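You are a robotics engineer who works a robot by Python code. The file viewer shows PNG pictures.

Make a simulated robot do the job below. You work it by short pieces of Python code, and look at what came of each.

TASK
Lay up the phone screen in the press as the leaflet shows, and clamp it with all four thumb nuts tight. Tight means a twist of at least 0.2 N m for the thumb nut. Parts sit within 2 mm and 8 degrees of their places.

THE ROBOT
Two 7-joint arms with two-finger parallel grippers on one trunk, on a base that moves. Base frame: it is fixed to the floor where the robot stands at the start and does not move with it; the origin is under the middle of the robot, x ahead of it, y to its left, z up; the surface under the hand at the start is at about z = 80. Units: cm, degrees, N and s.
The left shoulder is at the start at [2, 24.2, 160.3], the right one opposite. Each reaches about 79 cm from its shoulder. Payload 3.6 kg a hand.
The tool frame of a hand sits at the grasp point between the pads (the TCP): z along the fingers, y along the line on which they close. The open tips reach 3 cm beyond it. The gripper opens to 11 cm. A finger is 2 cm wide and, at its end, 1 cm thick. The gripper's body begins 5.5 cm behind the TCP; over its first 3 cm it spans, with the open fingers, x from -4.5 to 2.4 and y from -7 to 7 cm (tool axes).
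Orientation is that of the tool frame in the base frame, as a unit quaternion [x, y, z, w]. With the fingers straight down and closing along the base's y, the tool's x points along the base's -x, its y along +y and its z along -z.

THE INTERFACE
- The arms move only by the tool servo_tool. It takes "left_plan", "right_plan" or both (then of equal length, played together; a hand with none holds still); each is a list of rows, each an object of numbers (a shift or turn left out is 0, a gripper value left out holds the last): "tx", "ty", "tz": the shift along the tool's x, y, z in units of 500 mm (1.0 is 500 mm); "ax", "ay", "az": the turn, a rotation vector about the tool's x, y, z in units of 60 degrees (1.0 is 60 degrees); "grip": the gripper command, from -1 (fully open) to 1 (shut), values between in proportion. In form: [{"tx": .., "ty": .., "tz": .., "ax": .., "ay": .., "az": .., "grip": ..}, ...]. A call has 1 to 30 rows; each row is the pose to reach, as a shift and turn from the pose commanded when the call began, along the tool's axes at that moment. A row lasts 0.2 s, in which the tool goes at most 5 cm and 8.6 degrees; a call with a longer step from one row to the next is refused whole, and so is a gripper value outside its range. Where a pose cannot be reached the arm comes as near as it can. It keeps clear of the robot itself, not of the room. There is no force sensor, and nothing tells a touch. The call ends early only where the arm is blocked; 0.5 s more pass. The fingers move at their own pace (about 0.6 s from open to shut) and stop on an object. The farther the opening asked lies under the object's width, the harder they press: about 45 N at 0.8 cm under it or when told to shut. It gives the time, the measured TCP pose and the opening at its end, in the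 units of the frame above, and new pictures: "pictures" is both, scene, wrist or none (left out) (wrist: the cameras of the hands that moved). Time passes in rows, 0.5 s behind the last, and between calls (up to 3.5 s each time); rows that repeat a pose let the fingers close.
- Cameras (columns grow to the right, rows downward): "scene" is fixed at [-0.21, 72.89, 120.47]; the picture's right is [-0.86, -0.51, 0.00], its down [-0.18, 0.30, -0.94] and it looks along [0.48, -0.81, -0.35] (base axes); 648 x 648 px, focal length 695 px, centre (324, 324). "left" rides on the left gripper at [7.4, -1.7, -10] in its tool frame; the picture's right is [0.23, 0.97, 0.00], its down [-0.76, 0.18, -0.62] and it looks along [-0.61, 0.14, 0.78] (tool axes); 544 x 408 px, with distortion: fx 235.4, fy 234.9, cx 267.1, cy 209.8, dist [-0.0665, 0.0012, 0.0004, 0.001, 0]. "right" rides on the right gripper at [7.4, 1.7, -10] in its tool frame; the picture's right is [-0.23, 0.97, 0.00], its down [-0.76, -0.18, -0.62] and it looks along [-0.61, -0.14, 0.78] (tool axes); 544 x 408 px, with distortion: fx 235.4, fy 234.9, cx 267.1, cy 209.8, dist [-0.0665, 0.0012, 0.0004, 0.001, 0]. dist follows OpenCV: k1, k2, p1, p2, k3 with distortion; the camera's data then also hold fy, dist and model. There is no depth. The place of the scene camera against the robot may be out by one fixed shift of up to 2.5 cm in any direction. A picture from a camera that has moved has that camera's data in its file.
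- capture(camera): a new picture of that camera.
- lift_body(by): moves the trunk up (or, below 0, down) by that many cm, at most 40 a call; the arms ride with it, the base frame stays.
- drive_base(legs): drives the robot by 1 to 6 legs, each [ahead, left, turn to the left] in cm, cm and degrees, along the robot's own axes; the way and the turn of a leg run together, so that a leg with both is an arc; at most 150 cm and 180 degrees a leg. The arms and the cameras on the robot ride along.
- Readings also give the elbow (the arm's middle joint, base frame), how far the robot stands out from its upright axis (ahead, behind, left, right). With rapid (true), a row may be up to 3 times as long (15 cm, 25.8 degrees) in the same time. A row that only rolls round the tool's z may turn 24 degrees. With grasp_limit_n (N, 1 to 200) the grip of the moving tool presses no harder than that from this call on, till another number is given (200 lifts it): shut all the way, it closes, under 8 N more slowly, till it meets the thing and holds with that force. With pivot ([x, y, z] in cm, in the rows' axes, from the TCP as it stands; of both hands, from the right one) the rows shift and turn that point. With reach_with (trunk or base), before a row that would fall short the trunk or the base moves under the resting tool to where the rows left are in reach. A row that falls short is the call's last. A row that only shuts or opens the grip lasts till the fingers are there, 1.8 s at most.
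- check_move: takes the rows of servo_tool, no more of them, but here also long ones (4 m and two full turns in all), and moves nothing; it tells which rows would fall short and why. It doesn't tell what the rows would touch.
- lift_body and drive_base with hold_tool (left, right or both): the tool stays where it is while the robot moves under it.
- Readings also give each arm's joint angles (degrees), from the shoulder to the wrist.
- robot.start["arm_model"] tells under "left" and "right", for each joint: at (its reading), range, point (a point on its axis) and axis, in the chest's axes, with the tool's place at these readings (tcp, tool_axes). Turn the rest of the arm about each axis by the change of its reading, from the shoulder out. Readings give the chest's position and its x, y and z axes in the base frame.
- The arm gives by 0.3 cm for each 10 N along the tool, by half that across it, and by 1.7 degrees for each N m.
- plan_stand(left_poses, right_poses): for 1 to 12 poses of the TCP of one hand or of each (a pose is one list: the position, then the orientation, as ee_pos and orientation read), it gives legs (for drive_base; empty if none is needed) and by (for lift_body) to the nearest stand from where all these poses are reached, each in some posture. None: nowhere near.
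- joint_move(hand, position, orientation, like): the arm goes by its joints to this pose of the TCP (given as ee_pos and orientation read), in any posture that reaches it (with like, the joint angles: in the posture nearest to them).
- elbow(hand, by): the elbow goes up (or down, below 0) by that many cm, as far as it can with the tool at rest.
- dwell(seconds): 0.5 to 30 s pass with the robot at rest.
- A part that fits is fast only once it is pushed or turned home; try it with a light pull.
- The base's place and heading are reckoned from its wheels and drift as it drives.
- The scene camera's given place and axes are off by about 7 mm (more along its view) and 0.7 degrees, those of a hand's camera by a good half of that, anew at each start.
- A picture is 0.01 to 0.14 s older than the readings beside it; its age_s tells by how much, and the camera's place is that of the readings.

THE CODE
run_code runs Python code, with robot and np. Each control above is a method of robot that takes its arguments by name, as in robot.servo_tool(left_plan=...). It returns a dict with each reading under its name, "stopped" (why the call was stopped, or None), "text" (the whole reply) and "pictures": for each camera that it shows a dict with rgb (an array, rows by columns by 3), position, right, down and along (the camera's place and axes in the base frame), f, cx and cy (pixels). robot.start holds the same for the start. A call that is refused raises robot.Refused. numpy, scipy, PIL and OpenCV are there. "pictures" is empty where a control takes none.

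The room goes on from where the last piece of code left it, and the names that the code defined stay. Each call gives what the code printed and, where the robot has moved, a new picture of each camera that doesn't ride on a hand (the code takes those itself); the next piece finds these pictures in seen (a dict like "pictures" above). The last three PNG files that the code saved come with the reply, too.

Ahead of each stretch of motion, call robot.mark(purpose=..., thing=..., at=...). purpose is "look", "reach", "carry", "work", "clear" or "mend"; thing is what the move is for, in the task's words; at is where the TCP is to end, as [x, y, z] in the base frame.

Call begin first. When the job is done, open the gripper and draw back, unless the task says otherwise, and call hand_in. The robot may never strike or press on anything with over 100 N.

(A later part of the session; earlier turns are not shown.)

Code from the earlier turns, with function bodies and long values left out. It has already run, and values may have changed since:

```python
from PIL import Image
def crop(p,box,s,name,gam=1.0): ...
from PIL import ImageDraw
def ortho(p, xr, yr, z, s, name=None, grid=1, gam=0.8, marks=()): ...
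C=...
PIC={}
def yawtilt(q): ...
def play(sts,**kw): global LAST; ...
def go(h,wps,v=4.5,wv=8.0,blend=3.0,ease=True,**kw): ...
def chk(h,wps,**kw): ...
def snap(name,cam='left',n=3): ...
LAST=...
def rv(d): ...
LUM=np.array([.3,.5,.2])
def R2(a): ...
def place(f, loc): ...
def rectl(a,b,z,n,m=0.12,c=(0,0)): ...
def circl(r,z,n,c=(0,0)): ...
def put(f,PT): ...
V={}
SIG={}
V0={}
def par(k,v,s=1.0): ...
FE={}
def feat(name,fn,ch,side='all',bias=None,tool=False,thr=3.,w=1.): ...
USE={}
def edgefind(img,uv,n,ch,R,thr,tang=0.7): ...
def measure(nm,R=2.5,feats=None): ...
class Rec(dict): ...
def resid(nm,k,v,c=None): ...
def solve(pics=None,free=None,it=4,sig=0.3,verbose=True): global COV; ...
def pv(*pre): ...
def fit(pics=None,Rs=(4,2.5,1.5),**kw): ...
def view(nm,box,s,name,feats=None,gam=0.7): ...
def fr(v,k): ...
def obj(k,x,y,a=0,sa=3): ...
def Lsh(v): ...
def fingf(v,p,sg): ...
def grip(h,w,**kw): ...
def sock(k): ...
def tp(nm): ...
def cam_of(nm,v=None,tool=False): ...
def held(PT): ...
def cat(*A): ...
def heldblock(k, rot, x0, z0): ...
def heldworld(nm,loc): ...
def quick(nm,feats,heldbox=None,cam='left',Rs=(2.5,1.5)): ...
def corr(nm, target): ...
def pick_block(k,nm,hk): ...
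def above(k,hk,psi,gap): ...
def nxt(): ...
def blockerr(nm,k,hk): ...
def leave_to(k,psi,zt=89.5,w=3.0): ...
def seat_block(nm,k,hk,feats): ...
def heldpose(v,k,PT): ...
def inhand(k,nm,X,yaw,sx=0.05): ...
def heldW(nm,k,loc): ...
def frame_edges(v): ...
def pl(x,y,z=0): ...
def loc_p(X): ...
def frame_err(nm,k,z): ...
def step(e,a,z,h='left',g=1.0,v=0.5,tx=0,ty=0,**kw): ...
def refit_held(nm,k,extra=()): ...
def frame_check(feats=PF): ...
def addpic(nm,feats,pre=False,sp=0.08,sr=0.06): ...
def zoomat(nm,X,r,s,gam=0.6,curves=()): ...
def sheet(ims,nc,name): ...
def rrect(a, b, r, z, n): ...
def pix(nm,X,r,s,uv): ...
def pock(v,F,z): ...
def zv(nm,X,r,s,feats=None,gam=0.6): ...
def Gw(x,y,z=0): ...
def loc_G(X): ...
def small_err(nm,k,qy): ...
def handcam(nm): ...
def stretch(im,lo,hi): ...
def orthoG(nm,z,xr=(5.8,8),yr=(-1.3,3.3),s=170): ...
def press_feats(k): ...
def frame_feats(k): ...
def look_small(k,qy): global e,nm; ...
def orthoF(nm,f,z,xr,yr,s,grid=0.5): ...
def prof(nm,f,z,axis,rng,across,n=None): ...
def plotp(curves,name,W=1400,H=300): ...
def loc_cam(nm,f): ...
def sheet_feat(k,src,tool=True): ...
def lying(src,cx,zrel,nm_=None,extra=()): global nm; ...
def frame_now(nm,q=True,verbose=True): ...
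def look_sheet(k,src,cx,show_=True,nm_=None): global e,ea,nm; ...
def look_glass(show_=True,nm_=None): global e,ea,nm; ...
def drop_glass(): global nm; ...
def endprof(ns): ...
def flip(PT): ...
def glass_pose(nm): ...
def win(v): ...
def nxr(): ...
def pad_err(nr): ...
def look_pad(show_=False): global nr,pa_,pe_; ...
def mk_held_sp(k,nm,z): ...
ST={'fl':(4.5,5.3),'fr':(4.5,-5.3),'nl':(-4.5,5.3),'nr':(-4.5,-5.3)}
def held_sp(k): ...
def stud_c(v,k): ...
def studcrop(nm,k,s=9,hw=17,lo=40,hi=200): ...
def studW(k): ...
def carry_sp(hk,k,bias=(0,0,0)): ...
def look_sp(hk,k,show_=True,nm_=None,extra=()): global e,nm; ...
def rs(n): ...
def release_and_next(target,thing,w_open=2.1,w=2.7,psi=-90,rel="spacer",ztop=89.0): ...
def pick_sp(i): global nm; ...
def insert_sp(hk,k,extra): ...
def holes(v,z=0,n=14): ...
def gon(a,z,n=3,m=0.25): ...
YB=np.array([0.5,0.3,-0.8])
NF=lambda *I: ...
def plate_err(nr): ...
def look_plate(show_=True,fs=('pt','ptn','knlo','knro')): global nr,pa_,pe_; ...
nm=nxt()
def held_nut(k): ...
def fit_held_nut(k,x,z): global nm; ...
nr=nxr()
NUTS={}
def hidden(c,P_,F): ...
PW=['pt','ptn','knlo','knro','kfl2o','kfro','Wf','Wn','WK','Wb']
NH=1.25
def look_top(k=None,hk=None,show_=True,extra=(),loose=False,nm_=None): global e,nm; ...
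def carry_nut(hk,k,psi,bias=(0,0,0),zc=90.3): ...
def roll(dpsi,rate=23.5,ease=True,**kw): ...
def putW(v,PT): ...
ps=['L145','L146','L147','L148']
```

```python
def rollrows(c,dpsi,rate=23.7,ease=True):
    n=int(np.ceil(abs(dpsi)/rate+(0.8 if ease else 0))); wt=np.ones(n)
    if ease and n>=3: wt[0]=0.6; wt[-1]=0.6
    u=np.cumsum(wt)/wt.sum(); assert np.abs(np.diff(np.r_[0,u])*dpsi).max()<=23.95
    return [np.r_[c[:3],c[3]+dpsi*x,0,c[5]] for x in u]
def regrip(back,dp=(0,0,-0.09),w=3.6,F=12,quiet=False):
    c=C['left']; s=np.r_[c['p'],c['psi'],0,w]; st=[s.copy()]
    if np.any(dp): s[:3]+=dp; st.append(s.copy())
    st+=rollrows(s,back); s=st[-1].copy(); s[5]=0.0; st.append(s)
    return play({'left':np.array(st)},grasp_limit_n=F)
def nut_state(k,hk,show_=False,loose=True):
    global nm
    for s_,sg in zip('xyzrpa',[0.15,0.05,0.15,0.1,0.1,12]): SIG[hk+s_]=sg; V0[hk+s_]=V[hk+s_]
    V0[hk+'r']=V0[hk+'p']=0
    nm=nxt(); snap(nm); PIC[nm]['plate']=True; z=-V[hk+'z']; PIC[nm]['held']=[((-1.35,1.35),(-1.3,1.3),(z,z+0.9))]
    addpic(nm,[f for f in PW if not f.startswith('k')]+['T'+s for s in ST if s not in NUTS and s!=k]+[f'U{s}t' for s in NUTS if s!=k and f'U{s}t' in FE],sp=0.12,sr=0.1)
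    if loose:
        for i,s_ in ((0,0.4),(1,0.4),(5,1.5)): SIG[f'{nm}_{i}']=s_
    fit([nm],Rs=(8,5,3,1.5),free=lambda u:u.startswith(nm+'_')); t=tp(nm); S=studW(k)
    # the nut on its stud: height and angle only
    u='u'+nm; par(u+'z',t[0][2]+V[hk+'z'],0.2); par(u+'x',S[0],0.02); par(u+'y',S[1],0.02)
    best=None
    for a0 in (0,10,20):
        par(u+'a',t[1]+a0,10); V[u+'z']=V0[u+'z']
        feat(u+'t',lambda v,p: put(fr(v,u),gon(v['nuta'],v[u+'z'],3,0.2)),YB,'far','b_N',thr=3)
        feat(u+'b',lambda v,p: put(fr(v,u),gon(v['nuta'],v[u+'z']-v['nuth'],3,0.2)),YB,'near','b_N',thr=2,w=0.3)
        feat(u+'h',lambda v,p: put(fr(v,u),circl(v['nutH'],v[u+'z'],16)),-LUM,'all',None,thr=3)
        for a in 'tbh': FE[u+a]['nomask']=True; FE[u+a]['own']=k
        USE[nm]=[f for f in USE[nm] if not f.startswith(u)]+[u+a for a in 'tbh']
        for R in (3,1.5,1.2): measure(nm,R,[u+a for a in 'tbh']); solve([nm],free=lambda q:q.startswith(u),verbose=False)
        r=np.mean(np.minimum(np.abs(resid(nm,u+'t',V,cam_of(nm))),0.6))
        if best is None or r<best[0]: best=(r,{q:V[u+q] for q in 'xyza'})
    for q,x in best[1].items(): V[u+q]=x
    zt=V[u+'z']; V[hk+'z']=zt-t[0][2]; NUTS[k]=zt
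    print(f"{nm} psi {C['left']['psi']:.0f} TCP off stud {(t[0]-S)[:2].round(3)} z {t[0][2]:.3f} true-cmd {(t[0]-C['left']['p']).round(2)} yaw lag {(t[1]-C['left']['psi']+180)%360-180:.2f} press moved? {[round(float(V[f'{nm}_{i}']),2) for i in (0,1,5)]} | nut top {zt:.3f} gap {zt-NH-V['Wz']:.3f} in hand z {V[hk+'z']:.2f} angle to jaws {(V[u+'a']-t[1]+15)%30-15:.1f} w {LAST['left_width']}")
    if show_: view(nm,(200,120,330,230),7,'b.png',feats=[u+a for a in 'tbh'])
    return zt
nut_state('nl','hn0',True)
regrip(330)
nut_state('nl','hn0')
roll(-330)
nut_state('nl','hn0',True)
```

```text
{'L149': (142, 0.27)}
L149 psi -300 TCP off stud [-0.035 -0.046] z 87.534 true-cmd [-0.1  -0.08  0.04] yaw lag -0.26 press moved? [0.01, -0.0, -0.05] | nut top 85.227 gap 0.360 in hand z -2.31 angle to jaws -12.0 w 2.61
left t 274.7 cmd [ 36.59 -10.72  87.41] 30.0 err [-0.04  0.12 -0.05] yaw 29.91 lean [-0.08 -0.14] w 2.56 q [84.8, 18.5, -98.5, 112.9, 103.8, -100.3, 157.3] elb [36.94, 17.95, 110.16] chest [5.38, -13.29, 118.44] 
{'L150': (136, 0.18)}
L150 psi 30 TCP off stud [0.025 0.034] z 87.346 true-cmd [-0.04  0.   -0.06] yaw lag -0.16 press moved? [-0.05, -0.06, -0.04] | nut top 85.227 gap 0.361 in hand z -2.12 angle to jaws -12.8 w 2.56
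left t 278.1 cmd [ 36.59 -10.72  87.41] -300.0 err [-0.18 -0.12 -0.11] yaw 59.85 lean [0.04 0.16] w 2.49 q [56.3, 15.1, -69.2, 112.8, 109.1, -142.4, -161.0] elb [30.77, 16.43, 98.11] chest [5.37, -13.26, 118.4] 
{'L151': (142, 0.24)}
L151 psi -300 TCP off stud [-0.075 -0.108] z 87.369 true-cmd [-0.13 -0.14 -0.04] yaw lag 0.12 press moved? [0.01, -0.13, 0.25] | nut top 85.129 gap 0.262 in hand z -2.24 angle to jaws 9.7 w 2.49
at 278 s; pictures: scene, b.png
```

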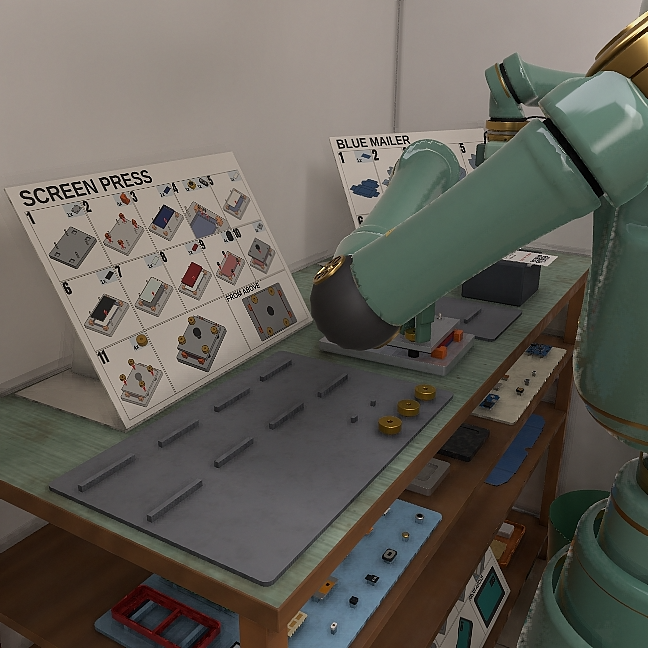

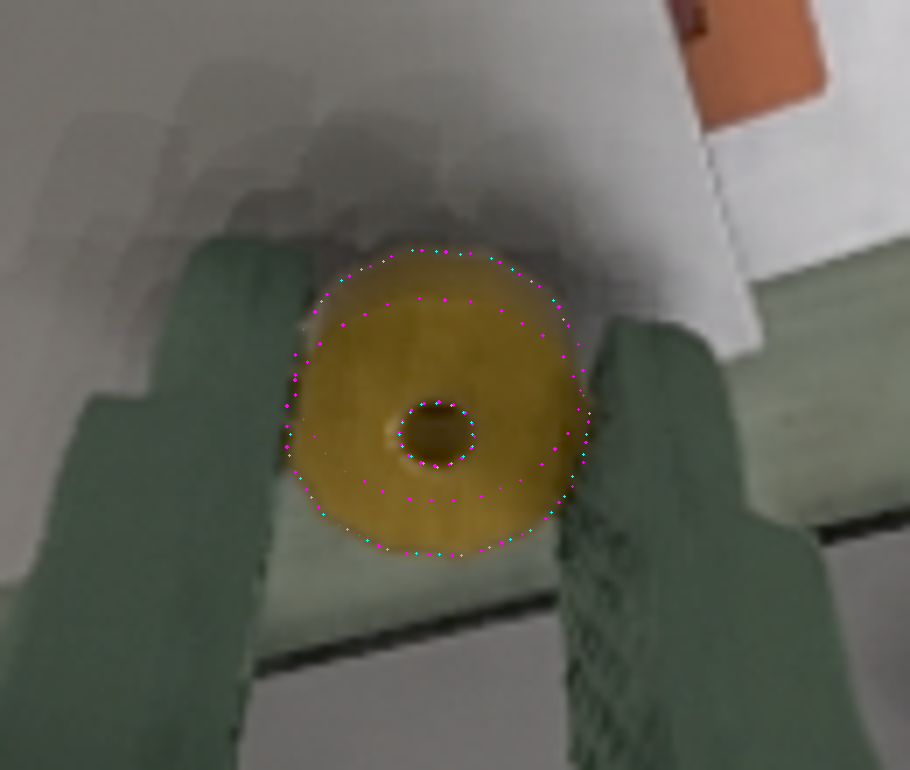

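```python
def nutortho(n,z,center=None,s=130,R=1.75):
    c=dict(cam_of(n)); t=tp(n); Rz=rv([0,0,t[1]]); o=np.r_[t[0][:2] if center is None else center[:2],0]
    c['position']=Rz.T@(c['position']-o)
    for k in ('right','down','along'): c[k]=Rz.T@c[k]
    c['rgb']=np.clip(PIC[n]['f32'],0,255).astype(np.uint8)
    im=np.array(ortho(c,(-R,R),(-R,R),z,s,None,grid=0,gam=1.0)).astype(float)
    I=Image.fromarray(stretch(im,20,170)); ImageDraw.Draw(I).text((3,3),n,fill=(255,0,255)); return np.array(I)
ims=[nutortho('L143',V['nutZ'])]+[nutortho(n,tp(n)[0][2]-2.23) for n in ['L144','L145','L149','L150','L151']]
sheet(ims,3,'a.png')
```

```text
at 278 s; pictures: a.png
```

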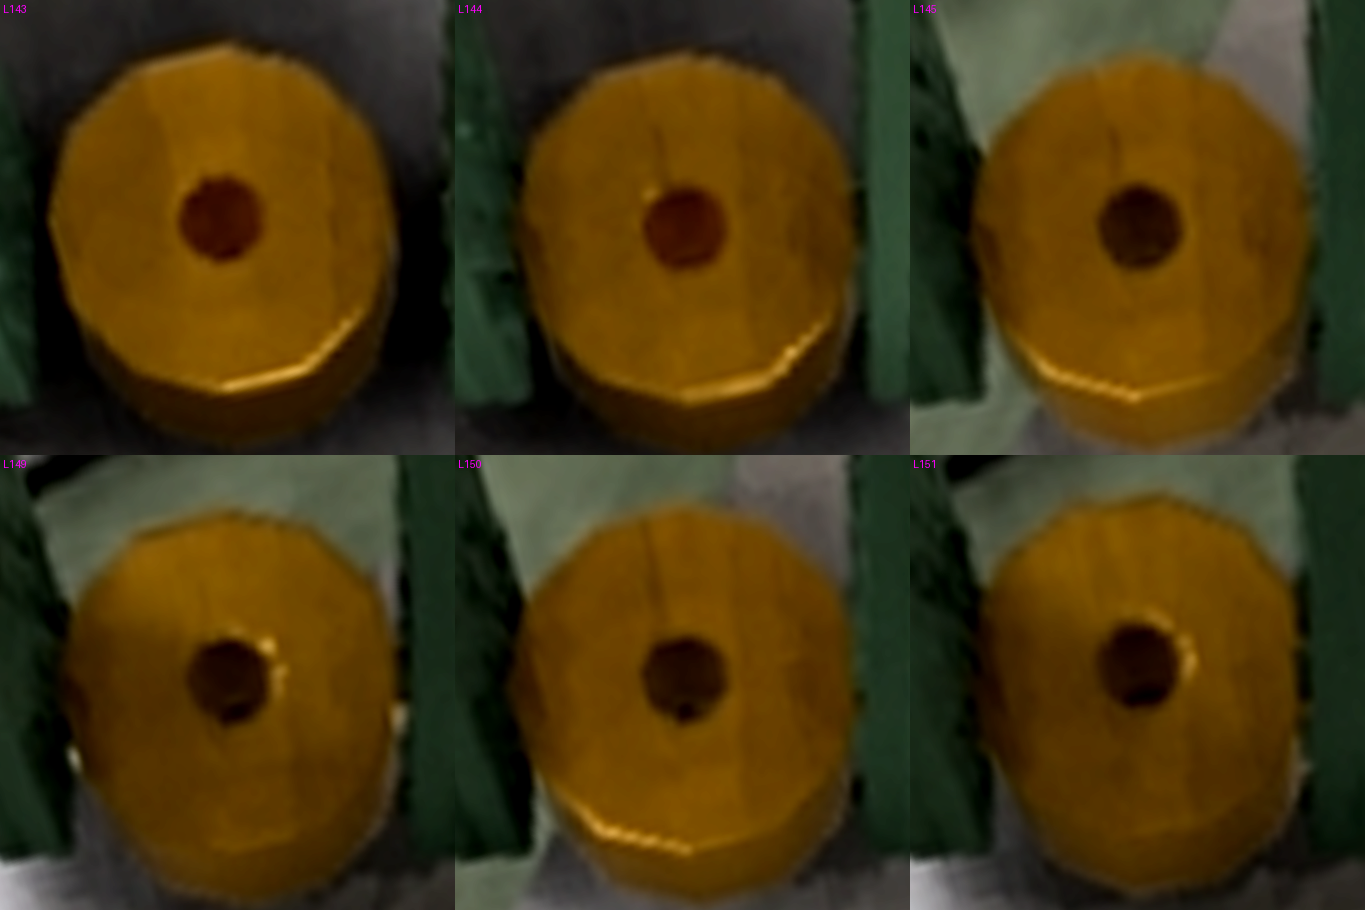

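```python
for i in range(4): par(f'N{i}a',15,1.5)
ps=['L140','L141','L143','L39','L72','L5','L8']
fit(ps,Rs=(2,1.3),free=lambda u:u[0]=='N' or u in('nuta','nuth','nutZ','nutH','b_N') or u.split('_')[0] in ps[:3])
print({k:round(float(V[k]),3) for k in COV if k[0] in 'Nnb'})
nut_state('nl','hn0')
regrip(336,dp=(0.04,0.05,-0.09))
nut_state('nl','hn0')
roll(-336)
nut_state('nl','hn0',True)
```

```text
{'L140': (95, 0.12), 'L141': (94, 0.14), 'L143': (81, 0.1), 'L39': (128, 0.12), 'L72': (126, 0.21), 'L5': (124, 0.12), 'L8': (164, 0.17)}
{'N0a': 14.838, 'N0x': 30.718, 'N0y': 13.602, 'N1a': 14.791, 'N1x': 30.722, 'N1y': 8.609, 'N2a': 14.818, 'N2x': 30.728, 'N2y': 3.616, 'N3a': 14.881, 'N3x': 30.725, 'N3y': -1.382, 'b_N': -0.081, 'nutH': 0.323, 'nutZ': 81.689, 'nuta': 1.298, 'nuth': 0.858}
{'L152': (142, 0.21)}
L152 psi -300 TCP off stud [-0.073 -0.107] z 87.369 true-cmd [-0.13 -0.14 -0.04] yaw lag 0.11 press moved? [0.02, -0.13, 0.24] | nut top 85.122 gap 0.256 in hand z -2.25 angle to jaws 8.9 w 2.49
left t 283.0 cmd [ 36.63 -10.67  87.32] 36.0 err [-0.11 -0.05 -0.06] yaw 36.0 lean [ 0.14 -0.07] w 2.64 q [85.3, 18.4, -99.0, 113.1, 103.6, -99.9, 163.5] elb [36.83, 18.2, 110.97] chest [5.4, -13.28, 118.48] 
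{'L153': (119, 0.13)}
L153 psi 36 TCP off stud [-0.053 -0.015] z 87.402 true-cmd [-0.15 -0.1   0.08] yaw lag 0.10 press moved? [-0.06, -0.1, 0.22] | nut top 85.144 gap 0.277 in hand z -2.26 angle to jaws 2.0 w 2.64
left t 286.6 cmd [ 36.63 -10.67  87.32] -300.0 err [-0.13  0.    0.06] yaw 59.75 lean [-0.06  0.1 ] w 2.64 q [56.5, 15.2, -69.2, 112.8, 109.2, -142.4, -161.2] elb [31.07, 16.52, 98.11] chest [5.34, -13.35, 118.38] 
{'L154': (142, 0.22)}
L154 psi -300 TCP off stud [-0.047 -0.057] z 87.335 true-cmd [-0.15 -0.14  0.02] yaw lag 0.13 press moved? [-0.01, -0.11, 0.51] | nut top 85.037 gap 0.170 in hand z -2.30 angle to jaws 7.0 w 2.64
at 287 s; pictures: scene, b.png
```

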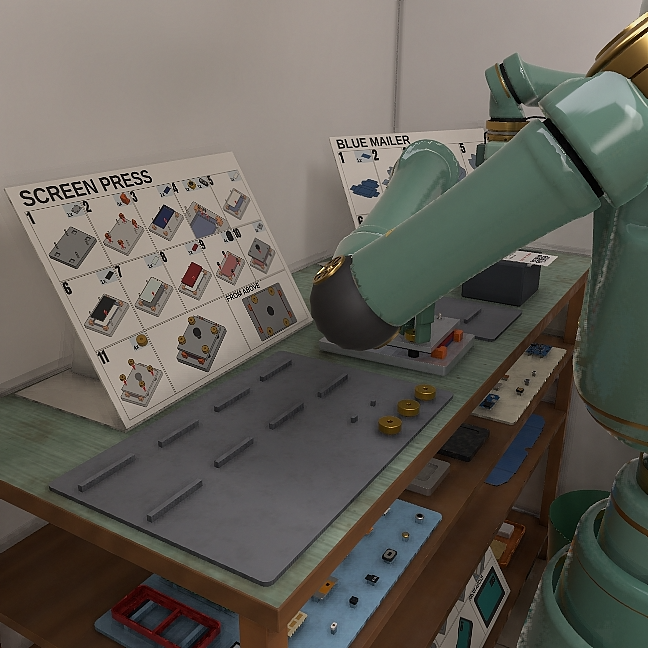

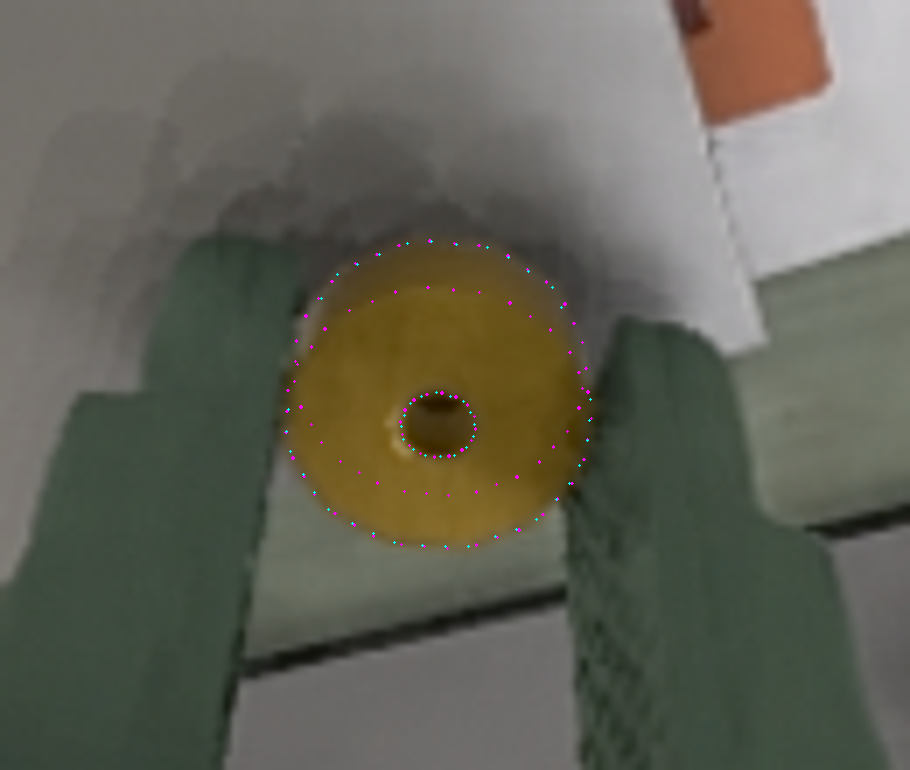

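```python
regrip(336,dp=(0.0,0.0,-0.12))
nut_state('nl','hn0')
roll(-336)
nut_state('nl','hn0',True)
```

```text
left t 291.7 cmd [ 36.63 -10.67  87.2 ] 36.0 err [-0.14 -0.04 -0.03] yaw 35.89 lean [ 0.04 -0.11] w 2.55 q [85.2, 18.4, -99.0, 112.6, 103.7, -99.7, 163.0] elb [37.18, 17.99, 110.53] chest [5.32, -13.34, 118.43] 
{'L155': (119, 0.13)}
L155 psi 36 TCP off stud [0.015 0.029] z 87.178 true-cmd [-0.08 -0.05 -0.02] yaw lag 0.09 press moved? [-0.02, -0.06, 0.17] | nut top 85.034 gap 0.168 in hand z -2.14 angle to jaws 1.6 w 2.55
left t 295.3 cmd [ 36.63 -10.67  87.2 ] -300.0 err [-0.19 -0.04 -0.01] yaw 59.85 lean [-0.04 -0.16] w 2.49 q [56.3, 15.6, -69.2, 112.9, 108.4, -141.4, -162.1] elb [30.99, 16.33, 98.2] chest [5.35, -13.38, 118.4] 
{'L156': (141, 0.23)}
L156 psi -300 TCP off stud [-0.068 -0.08 ] z 87.207 true-cmd [-0.17 -0.16  0.01] yaw lag 0.34 press moved? [0.05, -0.19, 0.65] | nut top 84.947 gap 0.081 in hand z -2.26 angle to jaws -10.3 w 2.49
at 295 s; pictures: scene, b.png
```

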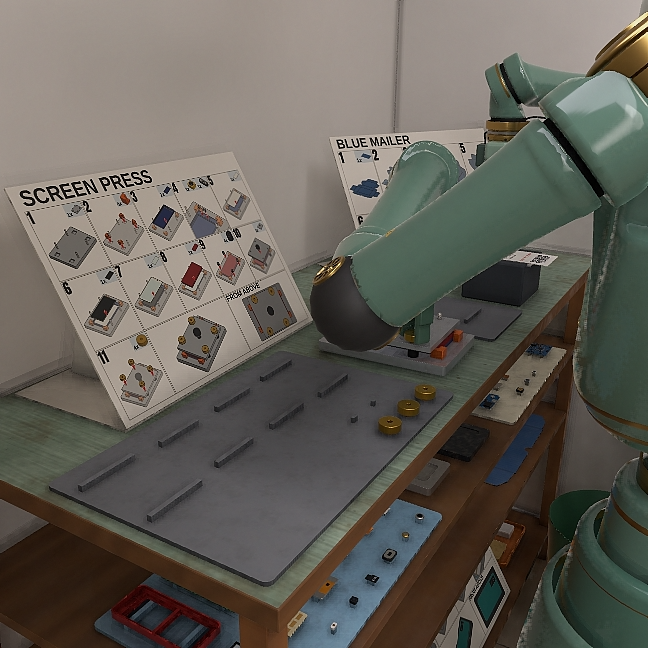

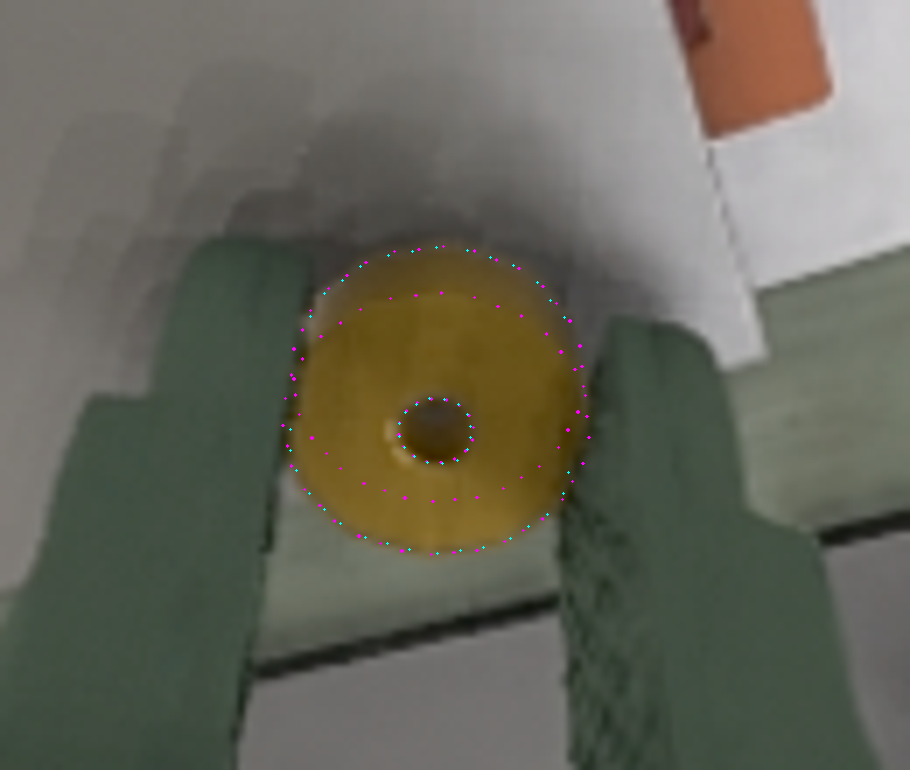

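```python
regrip(336,dp=(0.0,0.0,-0.08),F=20)
nut_state('nl','hn0')
def pm(): return V[f'{nm}_5']
def ang(): return (V['u'+nm+'a']-tp(nm)[1]+15)%30-15
def seg_turn(k,hk,d,rate=20):
    a0,p0=ang(),pm(); roll(-d,rate=rate); nut_state(k,hk); da=(ang()-a0+8)%30-8; dp_=pm()-p0
    print('   slip',round(da,1),'press turn',round(-dp_,2)); return da,dp_
for d in [75,45,45,45,45,45]:
    da,dp_=seg_turn('nl','hn0',d)
    if da>7 or abs(dp_)>1.0: break
```

```text
left t 300.8 cmd [ 36.63 -10.67  87.12] 36.0 err [-0.17  0.1  -0.09] yaw 36.0 lean [ 0.04 -0.11] w 2.6 q [84.2, 18.6, -98.2, 112.7, 103.5, -100.9, 163.3] elb [36.82, 18.15, 110.11] chest [5.34, -13.34, 118.39] 
{'L157': (119, 0.38)}
L157 psi 36 TCP off stud [0.064 0.025] z 87.013 true-cmd [-0.04 -0.06 -0.1 ] yaw lag 0.22 press moved? [0.09, -0.2, 0.26] | nut top 84.983 gap 0.116 in hand z -2.03 angle to jaws -12.2 w 2.6
left t 302.2 cmd [ 36.63 -10.67  87.12] -39.0 err [-0.18  0.05 -0.11] yaw -39.26 lean [ 0.11 -0.04] w 2.6 q [78.4, 19.1, -92.4, 112.8, 103.3, -108.1, 89.7] elb [35.95, 18.1, 106.95] chest [5.48, -13.3, 118.45] 
{'L158': (68, 0.21)}
L158 psi -39 TCP off stud [ 0.054 -0.176] z 86.855 true-cmd [-0.05 -0.26 -0.26] yaw lag 0.40 press moved? [0.06, -0.3, 0.56] | nut top 84.944 gap 0.077 in hand z -1.91 angle to jaws -13.6 w 2.6
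   slip -1.4 press turn -0.3
left t 303.6 cmd [ 36.63 -10.67  87.12] -84.0 err [-0.21  0.08 -0.05] yaw -84.32 lean [-0.16 -0.01] w 2.46 q [75.4, 19.0, -89.0, 112.5, 104.2, -112.8, 45.8] elb [35.57, 18.19, 105.9] chest [5.45, -13.26, 118.42] 
{'L159': (96, 0.25)}
L159 psi -84 TCP off stud [0.01 0.03] z 87.096 true-cmd [-0.09 -0.05 -0.02] yaw lag 0.43 press moved? [0.04, -0.13, 0.66] | nut top 84.956 gap 0.089 in hand z -2.14 angle to jaws 6.9 w 2.46
   slip 20.5 press turn -0.1
at 304 s; pictures: scene
```

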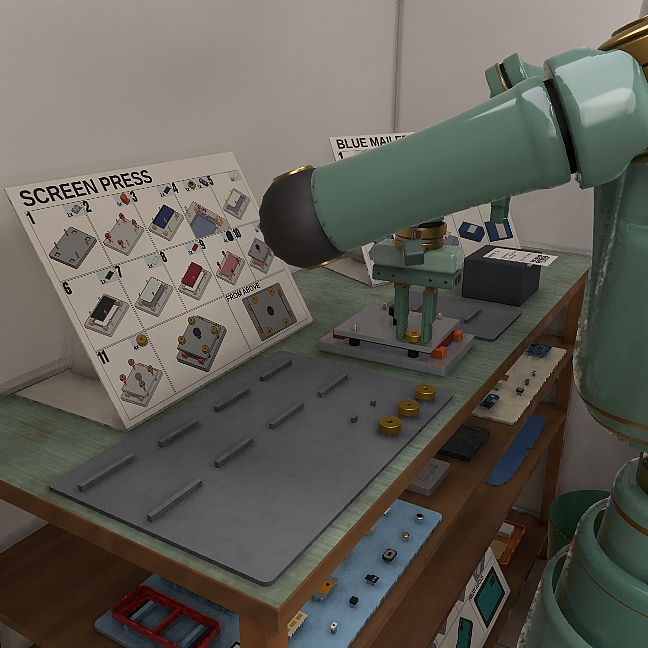

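```python
snap('S159','scene',n=6); a=crop(PIC['S159'],(315,295,480,375),8,'a.png',gam=0.8)
def plate_fit(n,verbose=True):
    sv={k:V[k] for k in('Wx','Wy','Wa','Wz','Wr','Wp')}
    for k,s_ in zip(sv,(0.05,0.05,0.3,0.1,1.0,1.0)): V0[k]=V[k]; SIG[k]=s_
    fit([n],Rs=(3,1.5),free=lambda u:u in sv or u.startswith(n+'_'))
    out={k:V[k] for k in sv}
    c={s:round(float(putW(V,(np.array([[*ST[s],0.]]),np.zeros((1,3))))[0][0,2]),3) for s in ST}
    if verbose: print(n,{k:round(float(V[k]),3) for k in sv},c,'sd',[round(float(COV[k]),2) for k in('Wz','Wr','Wp')])
    V.update(sv); return out
for n in ['L153','L154','L155','L156','L157','L158','L159']: plate_fit(n)
ims=[nutortho(n,84.95,studW('nl')) for n in ['L155','L156','L157','L158','L159']]
sheet(ims,3,'b.png')
```

```text
{'L153': (171, 0.12)}
L153 {'Wx': 41.376, 'Wy': -15.834, 'Wa': 3.473, 'Wz': 83.609, 'Wr': 0.106, 'Wp': 0.001} {'fl': 83.619, 'fr': 83.599, 'nl': 83.619, 'nr': 83.599} sd [0.02, 0.15, 0.12]
{'L154': (192, 0.18)}
L154 {'Wx': 41.376, 'Wy': -15.829, 'Wa': 3.413, 'Wz': 83.594, 'Wr': 0.027, 'Wp': -0.145} {'fl': 83.608, 'fr': 83.603, 'nl': 83.585, 'nr': 83.58} sd [0.01, 0.15, 0.12]
{'L155': (171, 0.13)}
L155 {'Wx': 41.374, 'Wy': -15.836, 'Wa': 3.414, 'Wz': 83.611, 'Wr': -0.003, 'Wp': 0.026} {'fl': 83.608, 'fr': 83.609, 'nl': 83.612, 'nr': 83.613} sd [0.02, 0.16, 0.12]
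{'L156': (191, 0.19)}
L156 {'Wx': 41.379, 'Wy': -15.829, 'Wa': 3.441, 'Wz': 83.592, 'Wr': 0.082, 'Wp': -0.113} {'fl': 83.608, 'fr': 83.593, 'nl': 83.59, 'nr': 83.575} sd [0.01, 0.14, 0.12]
{'L157': (179, 0.18)}
L157 {'Wx': 41.39, 'Wy': -15.841, 'Wa': 3.342, 'Wz': 83.614, 'Wr': 0.151, 'Wp': 0.136} {'fl': 83.618, 'fr': 83.59, 'nl': 83.639, 'nr': 83.611} sd [0.02, 0.15, 0.12]
{'L158': (118, 0.25)}
L158 {'Wx': 41.367, 'Wy': -15.816, 'Wa': 3.422, 'Wz': 83.614, 'Wr': -0.243, 'Wp': -0.015} {'fl': 83.593, 'fr': 83.638, 'nl': 83.591, 'nr': 83.636} sd [0.08, 0.52, 0.73]
{'L159': (144, 0.18)}
L159 {'Wx': 41.355, 'Wy': -15.841, 'Wa': 3.569, 'Wz': 83.657, 'Wr': -0.955, 'Wp': -0.326} {'fl': 83.594, 'fr': 83.771, 'nl': 83.543, 'nr': 83.719} sd [0.06, 0.42, 0.49]
at 304 s; pictures: a.png, b.png
```

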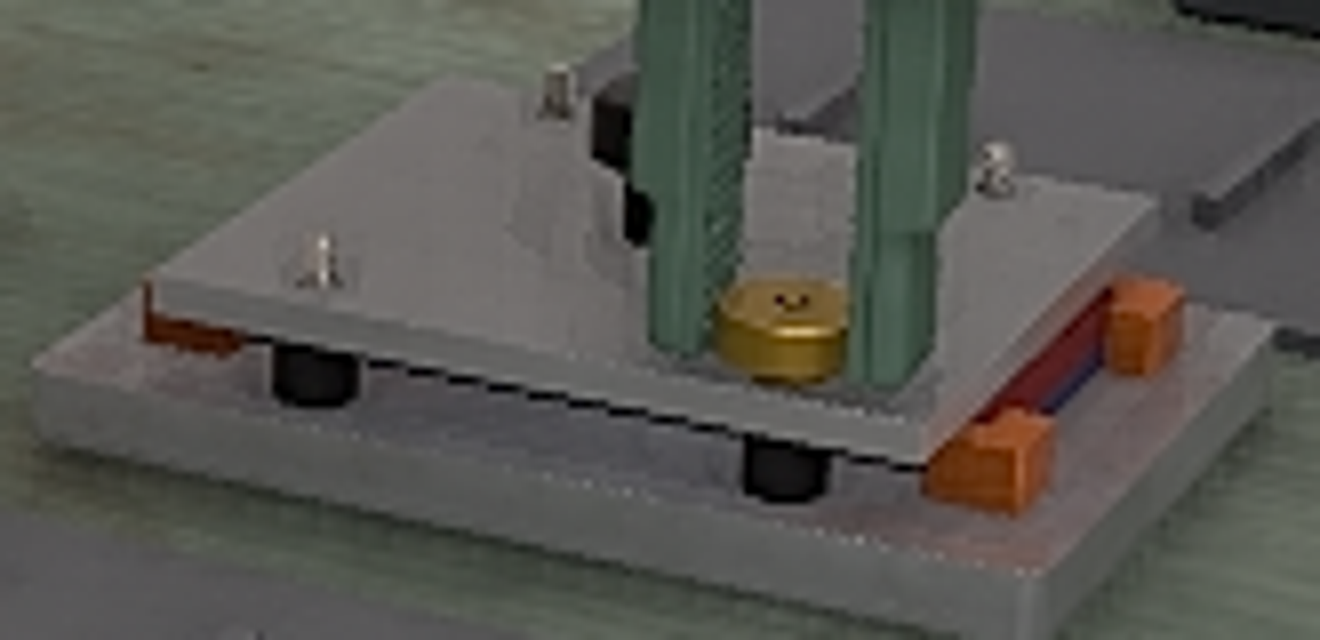

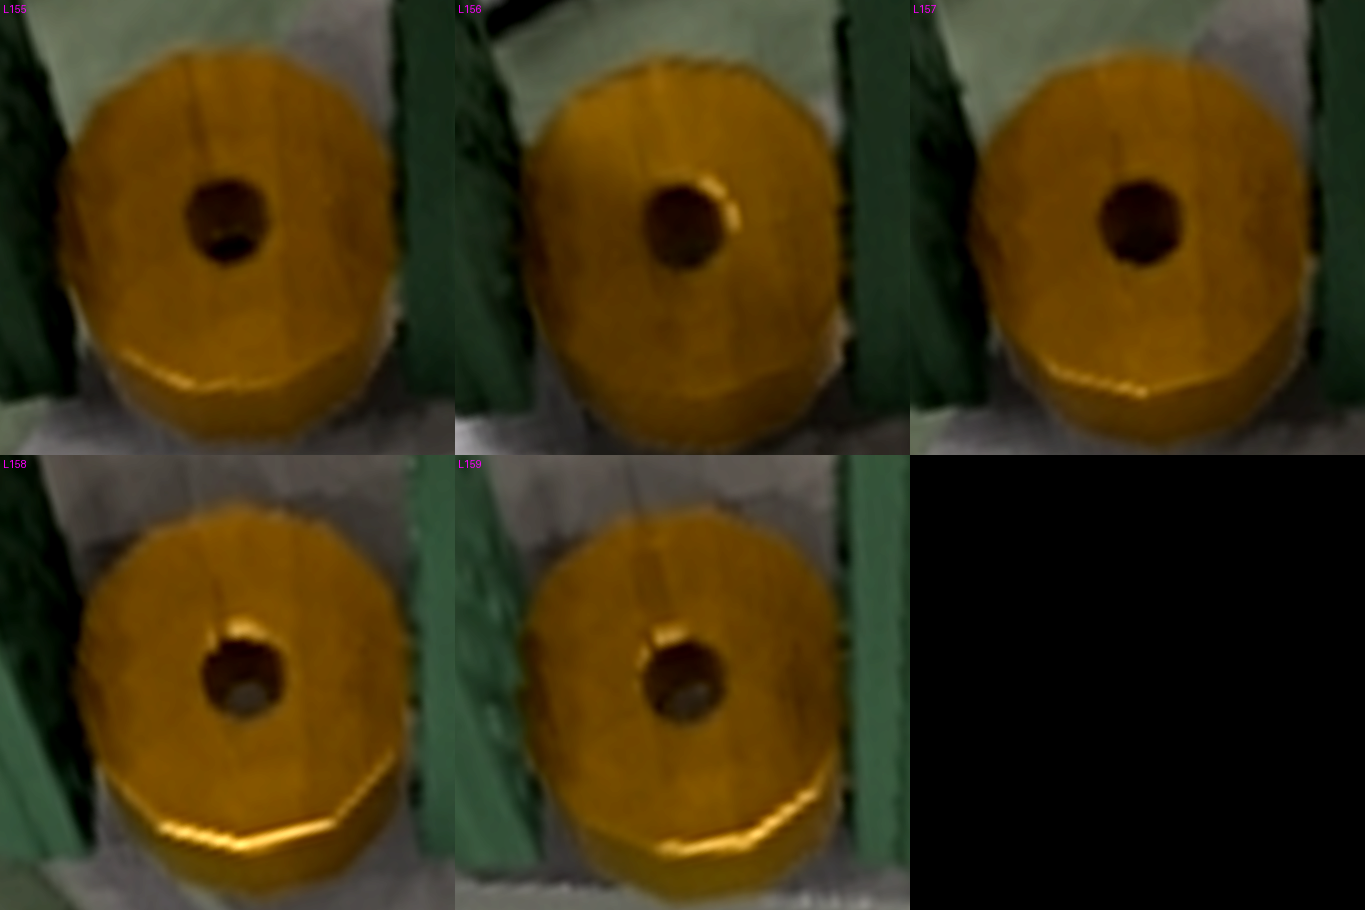

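```python
for d in [54,54,54,54]:
    da,dp_=seg_turn('nl','hn0',d)
    if abs(dp_)>1.2: break
plate_fit(nm)
snap('S160','scene',n=6); a=crop(PIC['S160'],(315,295,480,375),8,'a.png',gam=0.8)
```

```text
left t 305.0 cmd [ 36.63 -10.67  87.12] -138.0 err [-0.18 -0.12  0.04] yaw -138.27 lean [-0.15  0.07] w 2.61 q [71.2, 18.7, -84.9, 112.5, 104.4, -118.1, -6.9] elb [34.54, 18.03, 104.33] chest [5.45, -13.26, 118.49] 
{'L160': (160, 0.58)}
L160 psi -138 TCP off stud [ 0.125 -0.42 ] z 86.768 true-cmd [ 0.02 -0.5  -0.35] yaw lag 0.24 press moved? [0.19, -0.47, 0.52] | nut top 84.760 gap -0.107 in hand z -2.01 angle to jaws -5.3 w 2.61
   slip 17.8 press turn 0.16
left t 306.5 cmd [ 36.63 -10.67  87.12] -192.0 err [0.04 0.06 0.05] yaw 167.6 lean [-0.22  0.14] w 2.52 q [66.5, 18.1, -79.7, 112.3, 105.6, -125.4, -59.4] elb [33.34, 17.69, 102.18] chest [5.44, -13.27, 118.44] 
{'L161': (110, 0.34)}
L161 psi -192 TCP off stud [ 0.098 -0.156] z 87.045 true-cmd [-0.   -0.24 -0.07] yaw lag 0.20 press moved? [0.02, -0.35, 0.69] | nut top 84.870 gap 0.003 in hand z -2.18 angle to jaws -1.7 w 2.52
   slip 3.6 press turn -0.18
left t 307.9 cmd [ 36.63 -10.67  87.12] -246.0 err [ 0.04 -0.1   0.08] yaw 114.08 lean [0.19 0.29] w 2.43 q [61.7, 17.0, -75.0, 112.7, 106.4, -132.8, -110.4] elb [32.34, 17.3, 100.42] chest [5.34, -13.14, 118.44] 
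{'L162': (119, 0.22)}
L162 psi -246 TCP off stud [ 0.001 -0.099] z 87.194 true-cmd [-0.1  -0.18  0.08] yaw lag 0.82 press moved? [-0.07, -0.18, 0.77] | nut top 84.910 gap 0.043 in hand z -2.28 angle to jaws -4.9 w 2.43
   slip -3.2 press turn -0.08
left t 309.3 cmd [ 36.63 -10.67  87.12] -300.0 err [-0.09 -0.02  0.17] yaw 60.16 lean [-0.2  -0.11] w 2.56 q [55.8, 15.3, -68.8, 112.6, 108.4, -141.8, -161.8] elb [30.74, 16.59, 98.1] chest [5.29, -13.16, 118.42] 
{'L163': (141, 0.23)}
L163 psi -300 TCP off stud [-0.085 -0.135] z 87.161 true-cmd [-0.19 -0.22  0.04] yaw lag 0.64 press moved? [-0.09, -0.2, 0.55] | nut top 84.919 gap 0.052 in hand z -2.24 angle to jaws -10.3 w 2.56
   slip -5.4 press turn 0.23
{'L163': (192, 0.16)}
L163 {'Wx': 41.379, 'Wy': -15.829, 'Wa': 3.357, 'Wz': 83.586, 'Wr': 0.08, 'Wp': -0.089} {'fl': 83.6, 'fr': 83.585, 'nl': 83.586, 'nr': 83.571} sd [0.01, 0.14, 0.12]
at 309 s; pictures: scene, a.png
```

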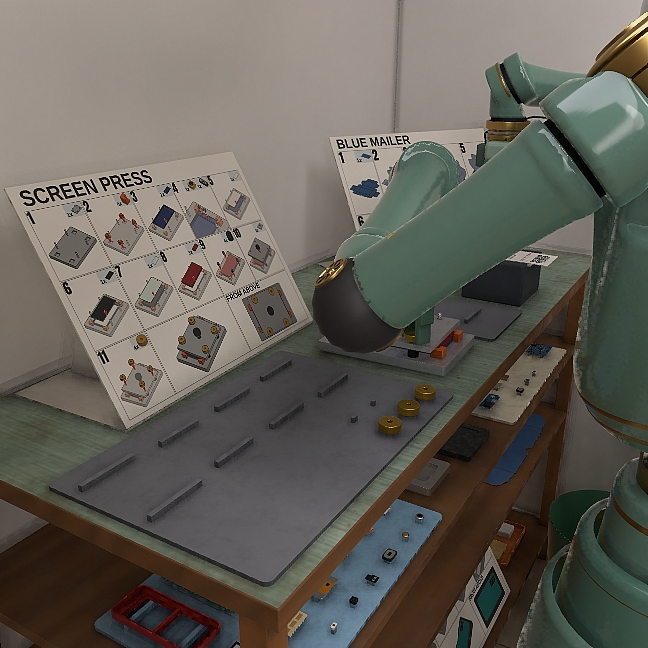

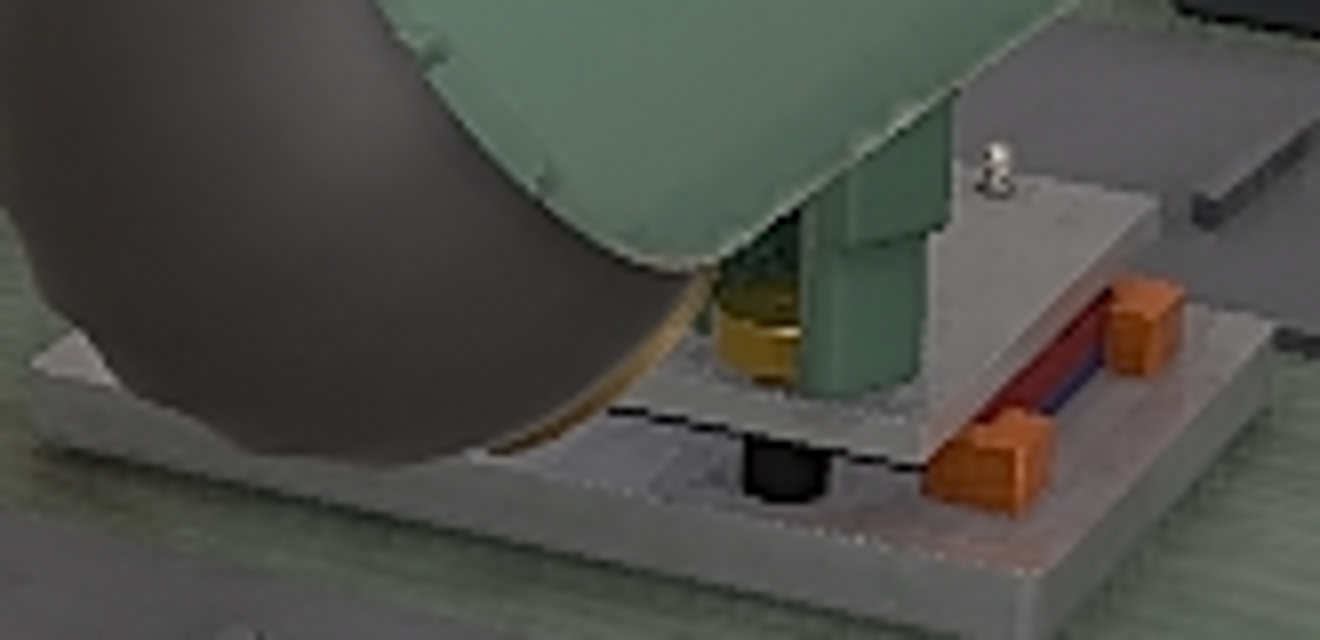

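```python
def lag():
    y,t=yawtilt(LAST['left_orientation']); return (y-C['left']['psi']+180)%360-180
grip('left',0.0,grasp_limit_n=35); print('lag',round(lag(),2))
a_=[]
for d in (3,4):
    c=C['left']; play({'left':np.array([np.r_[c['p'],c['psi']-d*x,0,0] for x in (0.5,1.0)])}); print('lag',round(lag(),2)); nut_state('nl','hn0'); print('abs nut angle',round(V['u'+nm+'a']%30,1))
print('before',round(V['uL163a']%30,1))
```

```text
left t 310.0 cmd [ 36.63 -10.67  87.12] -300.0 err [-0.08 -0.02  0.17] yaw 60.0 lean [-0.34 -0.33] w 2.52 q [55.8, 15.3, -68.7, 112.6, 108.4, -141.8, -162.0] elb [30.73, 16.65, 97.89] chest [5.3, -13.17, 118.42] 
lag 0.0
left t 310.7 cmd [ 36.63 -10.67  87.12] -303.0 err [-0.08 -0.01  0.16] yaw 57.74 lean [-0.15 -0.21] w 2.52 q [55.7, 15.2, -68.7, 112.5, 108.6, -142.2, -164.1] elb [30.73, 16.65, 97.89] chest [5.29, -13.17, 118.42] 
lag 0.74
{'L164': (120, 0.19)}
L164 psi -303 TCP off stud [-0.081 -0.124] z 87.160 true-cmd [-0.18 -0.21  0.04] yaw lag 1.28 press moved? [-0.13, -0.19, 0.73] | nut top 84.926 gap 0.059 in hand z -2.23 angle to jaws -13.7 w 2.52
abs nut angle 14.6
left t 311.4 cmd [ 36.63 -10.67  87.12] -307.0 err [-0.07 -0.01  0.07] yaw 53.49 lean [-0.15  0.05] w 2.56 q [55.5, 15.2, -68.5, 112.6, 108.7, -142.9, -167.9] elb [30.56, 16.55, 97.96] chest [5.3, -13.17, 118.42] 
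lag 0.49
{'L165': (136, 0.2)}
L165 psi -307 TCP off stud [-0.057 -0.064] z 87.156 true-cmd [-0.16 -0.15  0.04] yaw lag 1.15 press moved? [-0.08, -0.19, 0.69] | nut top 84.915 gap 0.049 in hand z -2.24 angle to jaws -7.2 w 2.56
abs nut angle 17.0
before 20.3
at 311 s; pictures: scene
```

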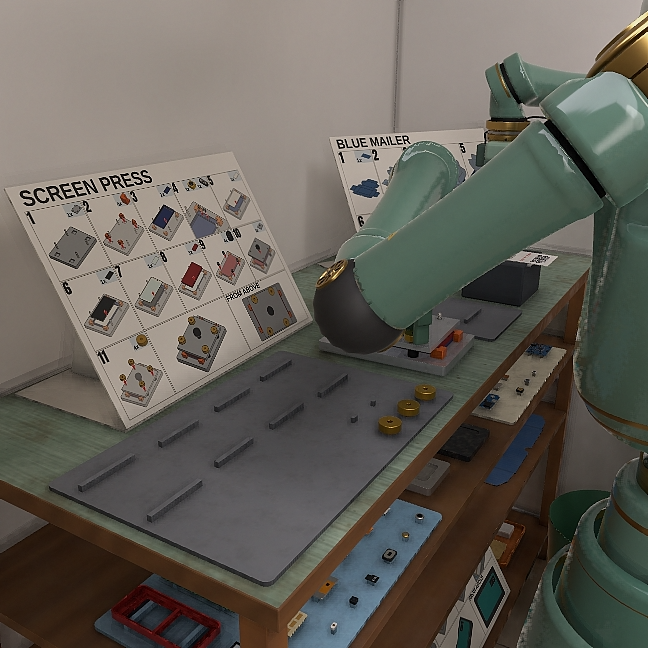

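```python
def shift_press(about,d,da):
    for k in ['p','W','Q','G','knl','knr','kfl2','kfr']:
        q=R2(da)@(np.array([V[k+'x'],V[k+'y']])-about[:2])+about[:2]+np.array(d)
        V[k+'x'],V[k+'y']=q; V[k+'a']+=da
        for s in 'xya': V0[k+s]=V[k+s]
    print('press now',round(V['px'],2),round(V['py'],2),round(V['pa'],2))
def nut_done(k,z):
    NUTS[k]=z; par(f'U{k}a',V['u'+nm+'a']-V['pa'],0)
    feat(f'U{k}t',lambda v,p,k=k,z=z: put((*pl(*stud_c(v,k))[:2],v['pa']+v[f'U{k}a']),gon(v['nuta'],z,3,0.2)),YB,'far','b_N',thr=3,w=0.5); FE[f'U{k}t']['own']=k
nut_done('nl',84.92); V['Wz']=83.6; V['Wr']=V['Wp']=0.0; NH=1.32
shift_press(studW('nl'),(0.1,0.17),-0.7)
def to_next_nut(i,psi,bias=(0,0,0),zc=90.0):
    robot.mark(purpose="clear", thing="thumb nut", at=list(C['left']['p']+[0,0,2]))
    grip('left',3.6,grasp_limit_n=12)
    T=np.array([V[f'N{i}x'],V[f'N{i}y'],84.02])+np.array(bias); robot.mark(purpose="reach", thing="thumb nut", at=list(T))
    p=C['left']['p']; u=(T-p)*[1,1,0]; u/=np.linalg.norm(u); ps=C['left']['psi']
    go('left',[dict(p=[p[0],p[1],zc],psi=ps+15,v=1.5,blend=1.0),dict(p=np.r_[(T-u*2)[:2],zc-0.5],psi=psi-22,w=3.7,blend=2.0),dict(p=T+[0,0,1.8],psi=psi,v=2.0,blend=0.6),dict(p=T,v=0.9)],wv=8.4)
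def pick_nut(i):
    global nm
    nm=nxt(); t=quick(nm,NF(*range(i,4)),Rs=(5,3,1.3)); d=np.array([V[f'N{i}x'],V[f'N{i}y'],84.0])-t[0]; dl=R2(-t[1])@d[:2]; print('to go',d.round(2),dl.round(2))
    if abs(dl[0])>0.2 or abs(dl[1])>0.3 or abs(d[2])>0.2: return False
    grip('left',0.0,grasp_limit_n=15)
    k=f'hn{i}'
    for s,v_,sg in zip('xyzrpa',[dl[0],-0.015,V['nutZ']-t[0][2],0,0.0,V[f'N{i}a']-t[1]],[0.1,0.03,0.035,0.3,0.5,6.0]): par(k+s,v_,sg)
    V[k+'a']=V0[k+'a']=(V[k+'a']+15)%30-15
    nm=nxt(); snap(nm); addpic(nm,held_nut(k)); fit([nm],Rs=(3,2,1.3),free=lambda u:u in [k+s for s in 'xyzrpa']); print({s:round(float(V[k+s]),3) for s in 'xyzrpa'})
    view(nm,(200,110,330,240),6,'b.png'); return True
to_next_nut(1,-135,bias=(0.03,-0.03,0))
pick_nut(1)
```

```text
press now 41.37 -15.66 2.71
left t 311.9 cmd [ 36.63 -10.67  87.12] -307.0 err [-0.02 -0.02  0.03] yaw 52.98 lean [-0.05  0.1 ] w 3.54 q [55.4, 15.1, -68.4, 112.5, 108.7, -143.0, -168.4] elb [30.56, 16.55, 97.96] chest [5.34, -13.17, 118.42] 
left t 317.0 cmd [30.75  8.58 84.02] -135.0 err [-0.05  0.    0.01] yaw -135.33 lean [-0.26  0.02] w 3.65 q [56.8, 58.2, -80.2, 136.1, 90.0, -106.0, -24.7] elb [21.59, 35.98, 105.99] chest [5.32, -13.16, 118.47] 
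{'L166': (54, 0.14)}
L166 pos [30.743  8.546 83.982] yaw -135.19 lean [-0.2  0.2] true-cmd [-0.01 -0.03 -0.04]
to go [-0.02  0.06  0.02] [-0.03 -0.06]
left t 318.2 cmd [30.75  8.58 84.02] -135.0 err [-0.06 -0.17 -0.02] yaw -135.33 lean [-0.26  0.02] w 2.62 q [56.9, 58.1, -80.2, 136.0, 90.2, -106.1, -24.7] elb [21.91, 35.85, 105.83] chest [5.32, -13.15, 118.47] 
{'L167': (49, 0.13)}
{'x': 0.04, 'y': -0.018, 'z': -2.305, 'r': 0.048, 'p': -0.051, 'a': -0.444}
at 318 s; pictures: scene, b.png
```

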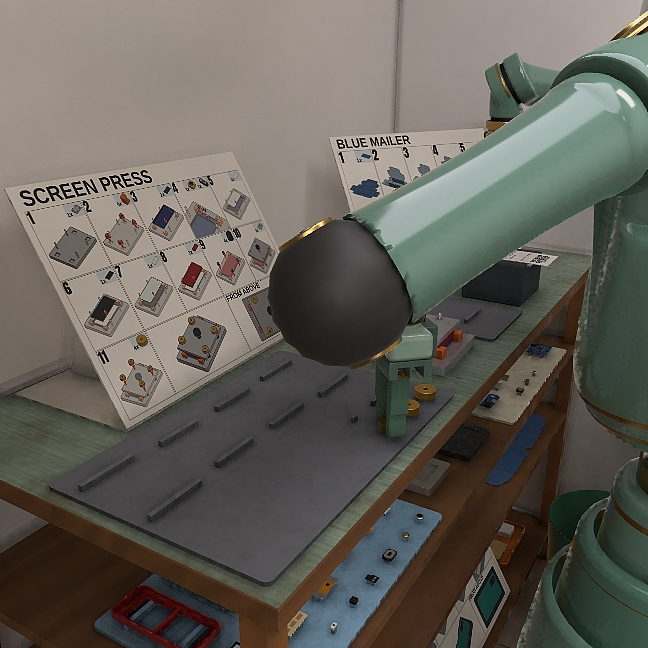

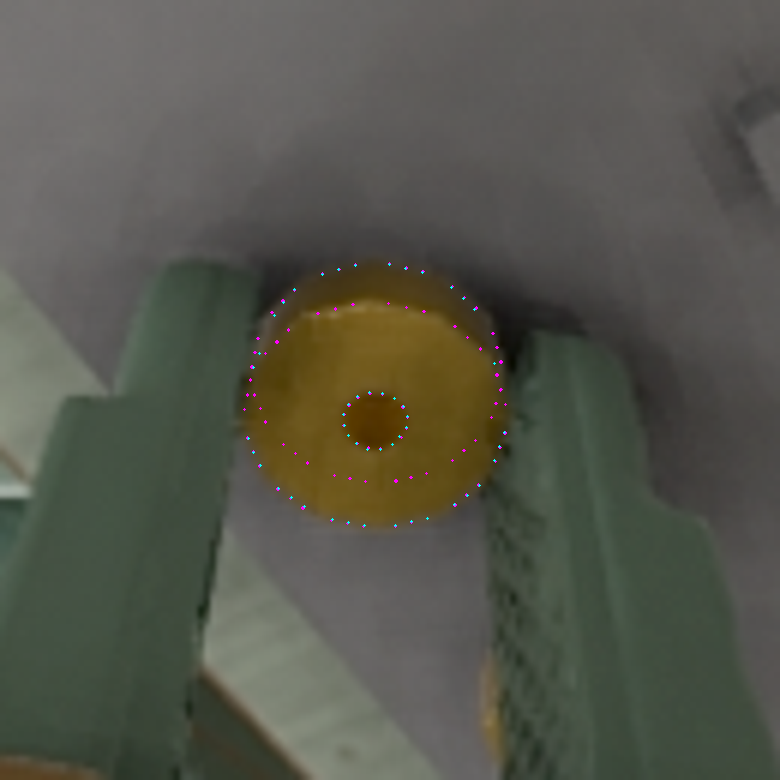

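```python
S=studW('fr'); chk('left',[dict(dp=[0,0,7]),dict(p=[S[0],S[1],91.2],psi=45),dict(p=[S[0],S[1],87.5]),dict(psi=-260)])
def carry_nut(hk,k,psi,bias=(0,0,0),zc=90.3):
    S=studW(k); off=R2(psi)@np.array([V[hk+'x'],V[hk+'y']]); T=np.r_[S[:2]-off,S[2]+0.15+NH-V[hk+'z']]+np.array(bias)
    robot.mark(purpose="carry", thing="thumb nut", at=[T[0],T[1],T[2]-0.6])
    p=C['left']['p']; u=(T-p)*[1,1,0]; u/=np.linalg.norm(u); ps=C['left']['psi']
    wp=[dict(dp=[0,0,1.8],v=1.8,blend=0.6),dict(p=np.r_[(p+u*3)[:2],zc],psi=ps+28,blend=3),dict(p=np.r_[(T-u*1.2)[:2],zc],psi=psi-15,blend=1.3),dict(p=T+[0,0,0.7],psi=psi,v=1.5,blend=0.35),dict(p=T,v=0.6)]
    go('left',wp,wv=8.4)
carry_nut('hn1','fr',45,bias=(0.0,-0.05,0.05),zc=91.2)
PW=[f for f in PW if not f.startswith('k')]
look_top('fr','hn1',extra=['Unlt'],loose=True); rs(nm)
```

```text
every row is in reach
left t 323.6 cmd [ 46.06 -20.82  88.38] 45.0 err [-0.16 -0.03 -0.  ] yaw 44.92 lean [-0.06 -0.15] w 2.62 q [88.5, -2.5, -96.9, 75.7, 111.4, -97.4, 154.1] elb [37.97, 6.67, 112.27] chest [5.35, -13.19, 118.43] 
{'L168': (203, 0.22)}
L168 pos [ 45.913 -20.866  88.481] yaw 44.78 lean [-0.14 -0.09] true-cmd [-0.15 -0.04  0.1 ] vs reading [-0.02, -0.02, 0.06, -0.03, 0.02, -0.12]
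TCP off stud [-0.192 -0.106  3.923]
{'L168': (251, 0.18)}
nut bottom off stud tip [-0.163 -0.092  0.302] in hand [0.042, -0.013, -2.301, 0.02, 0.069, -0.28]
L168 {'pt': (38, -0.06, 0.1), 'ptn': (34, -0.11, 0.22), 'Wf': (46, 0.38, 0.53), 'Wn': (18, 0.08, 0.1), 'WK': (19, -0.17, 0.18), 'Wb': (11, -0.09, 0.2), 'Tnr': (16, -0.05, 0.11), 'Unlt': (21, 0.07, 0.17), 'hn1t': (18, 0.03, 0.06), 'hn1b': (14, 0.05, 0.35), 'hn1h': (16, 0.05, 0.07)}
at 324 s; pictures: scene, a.png
```

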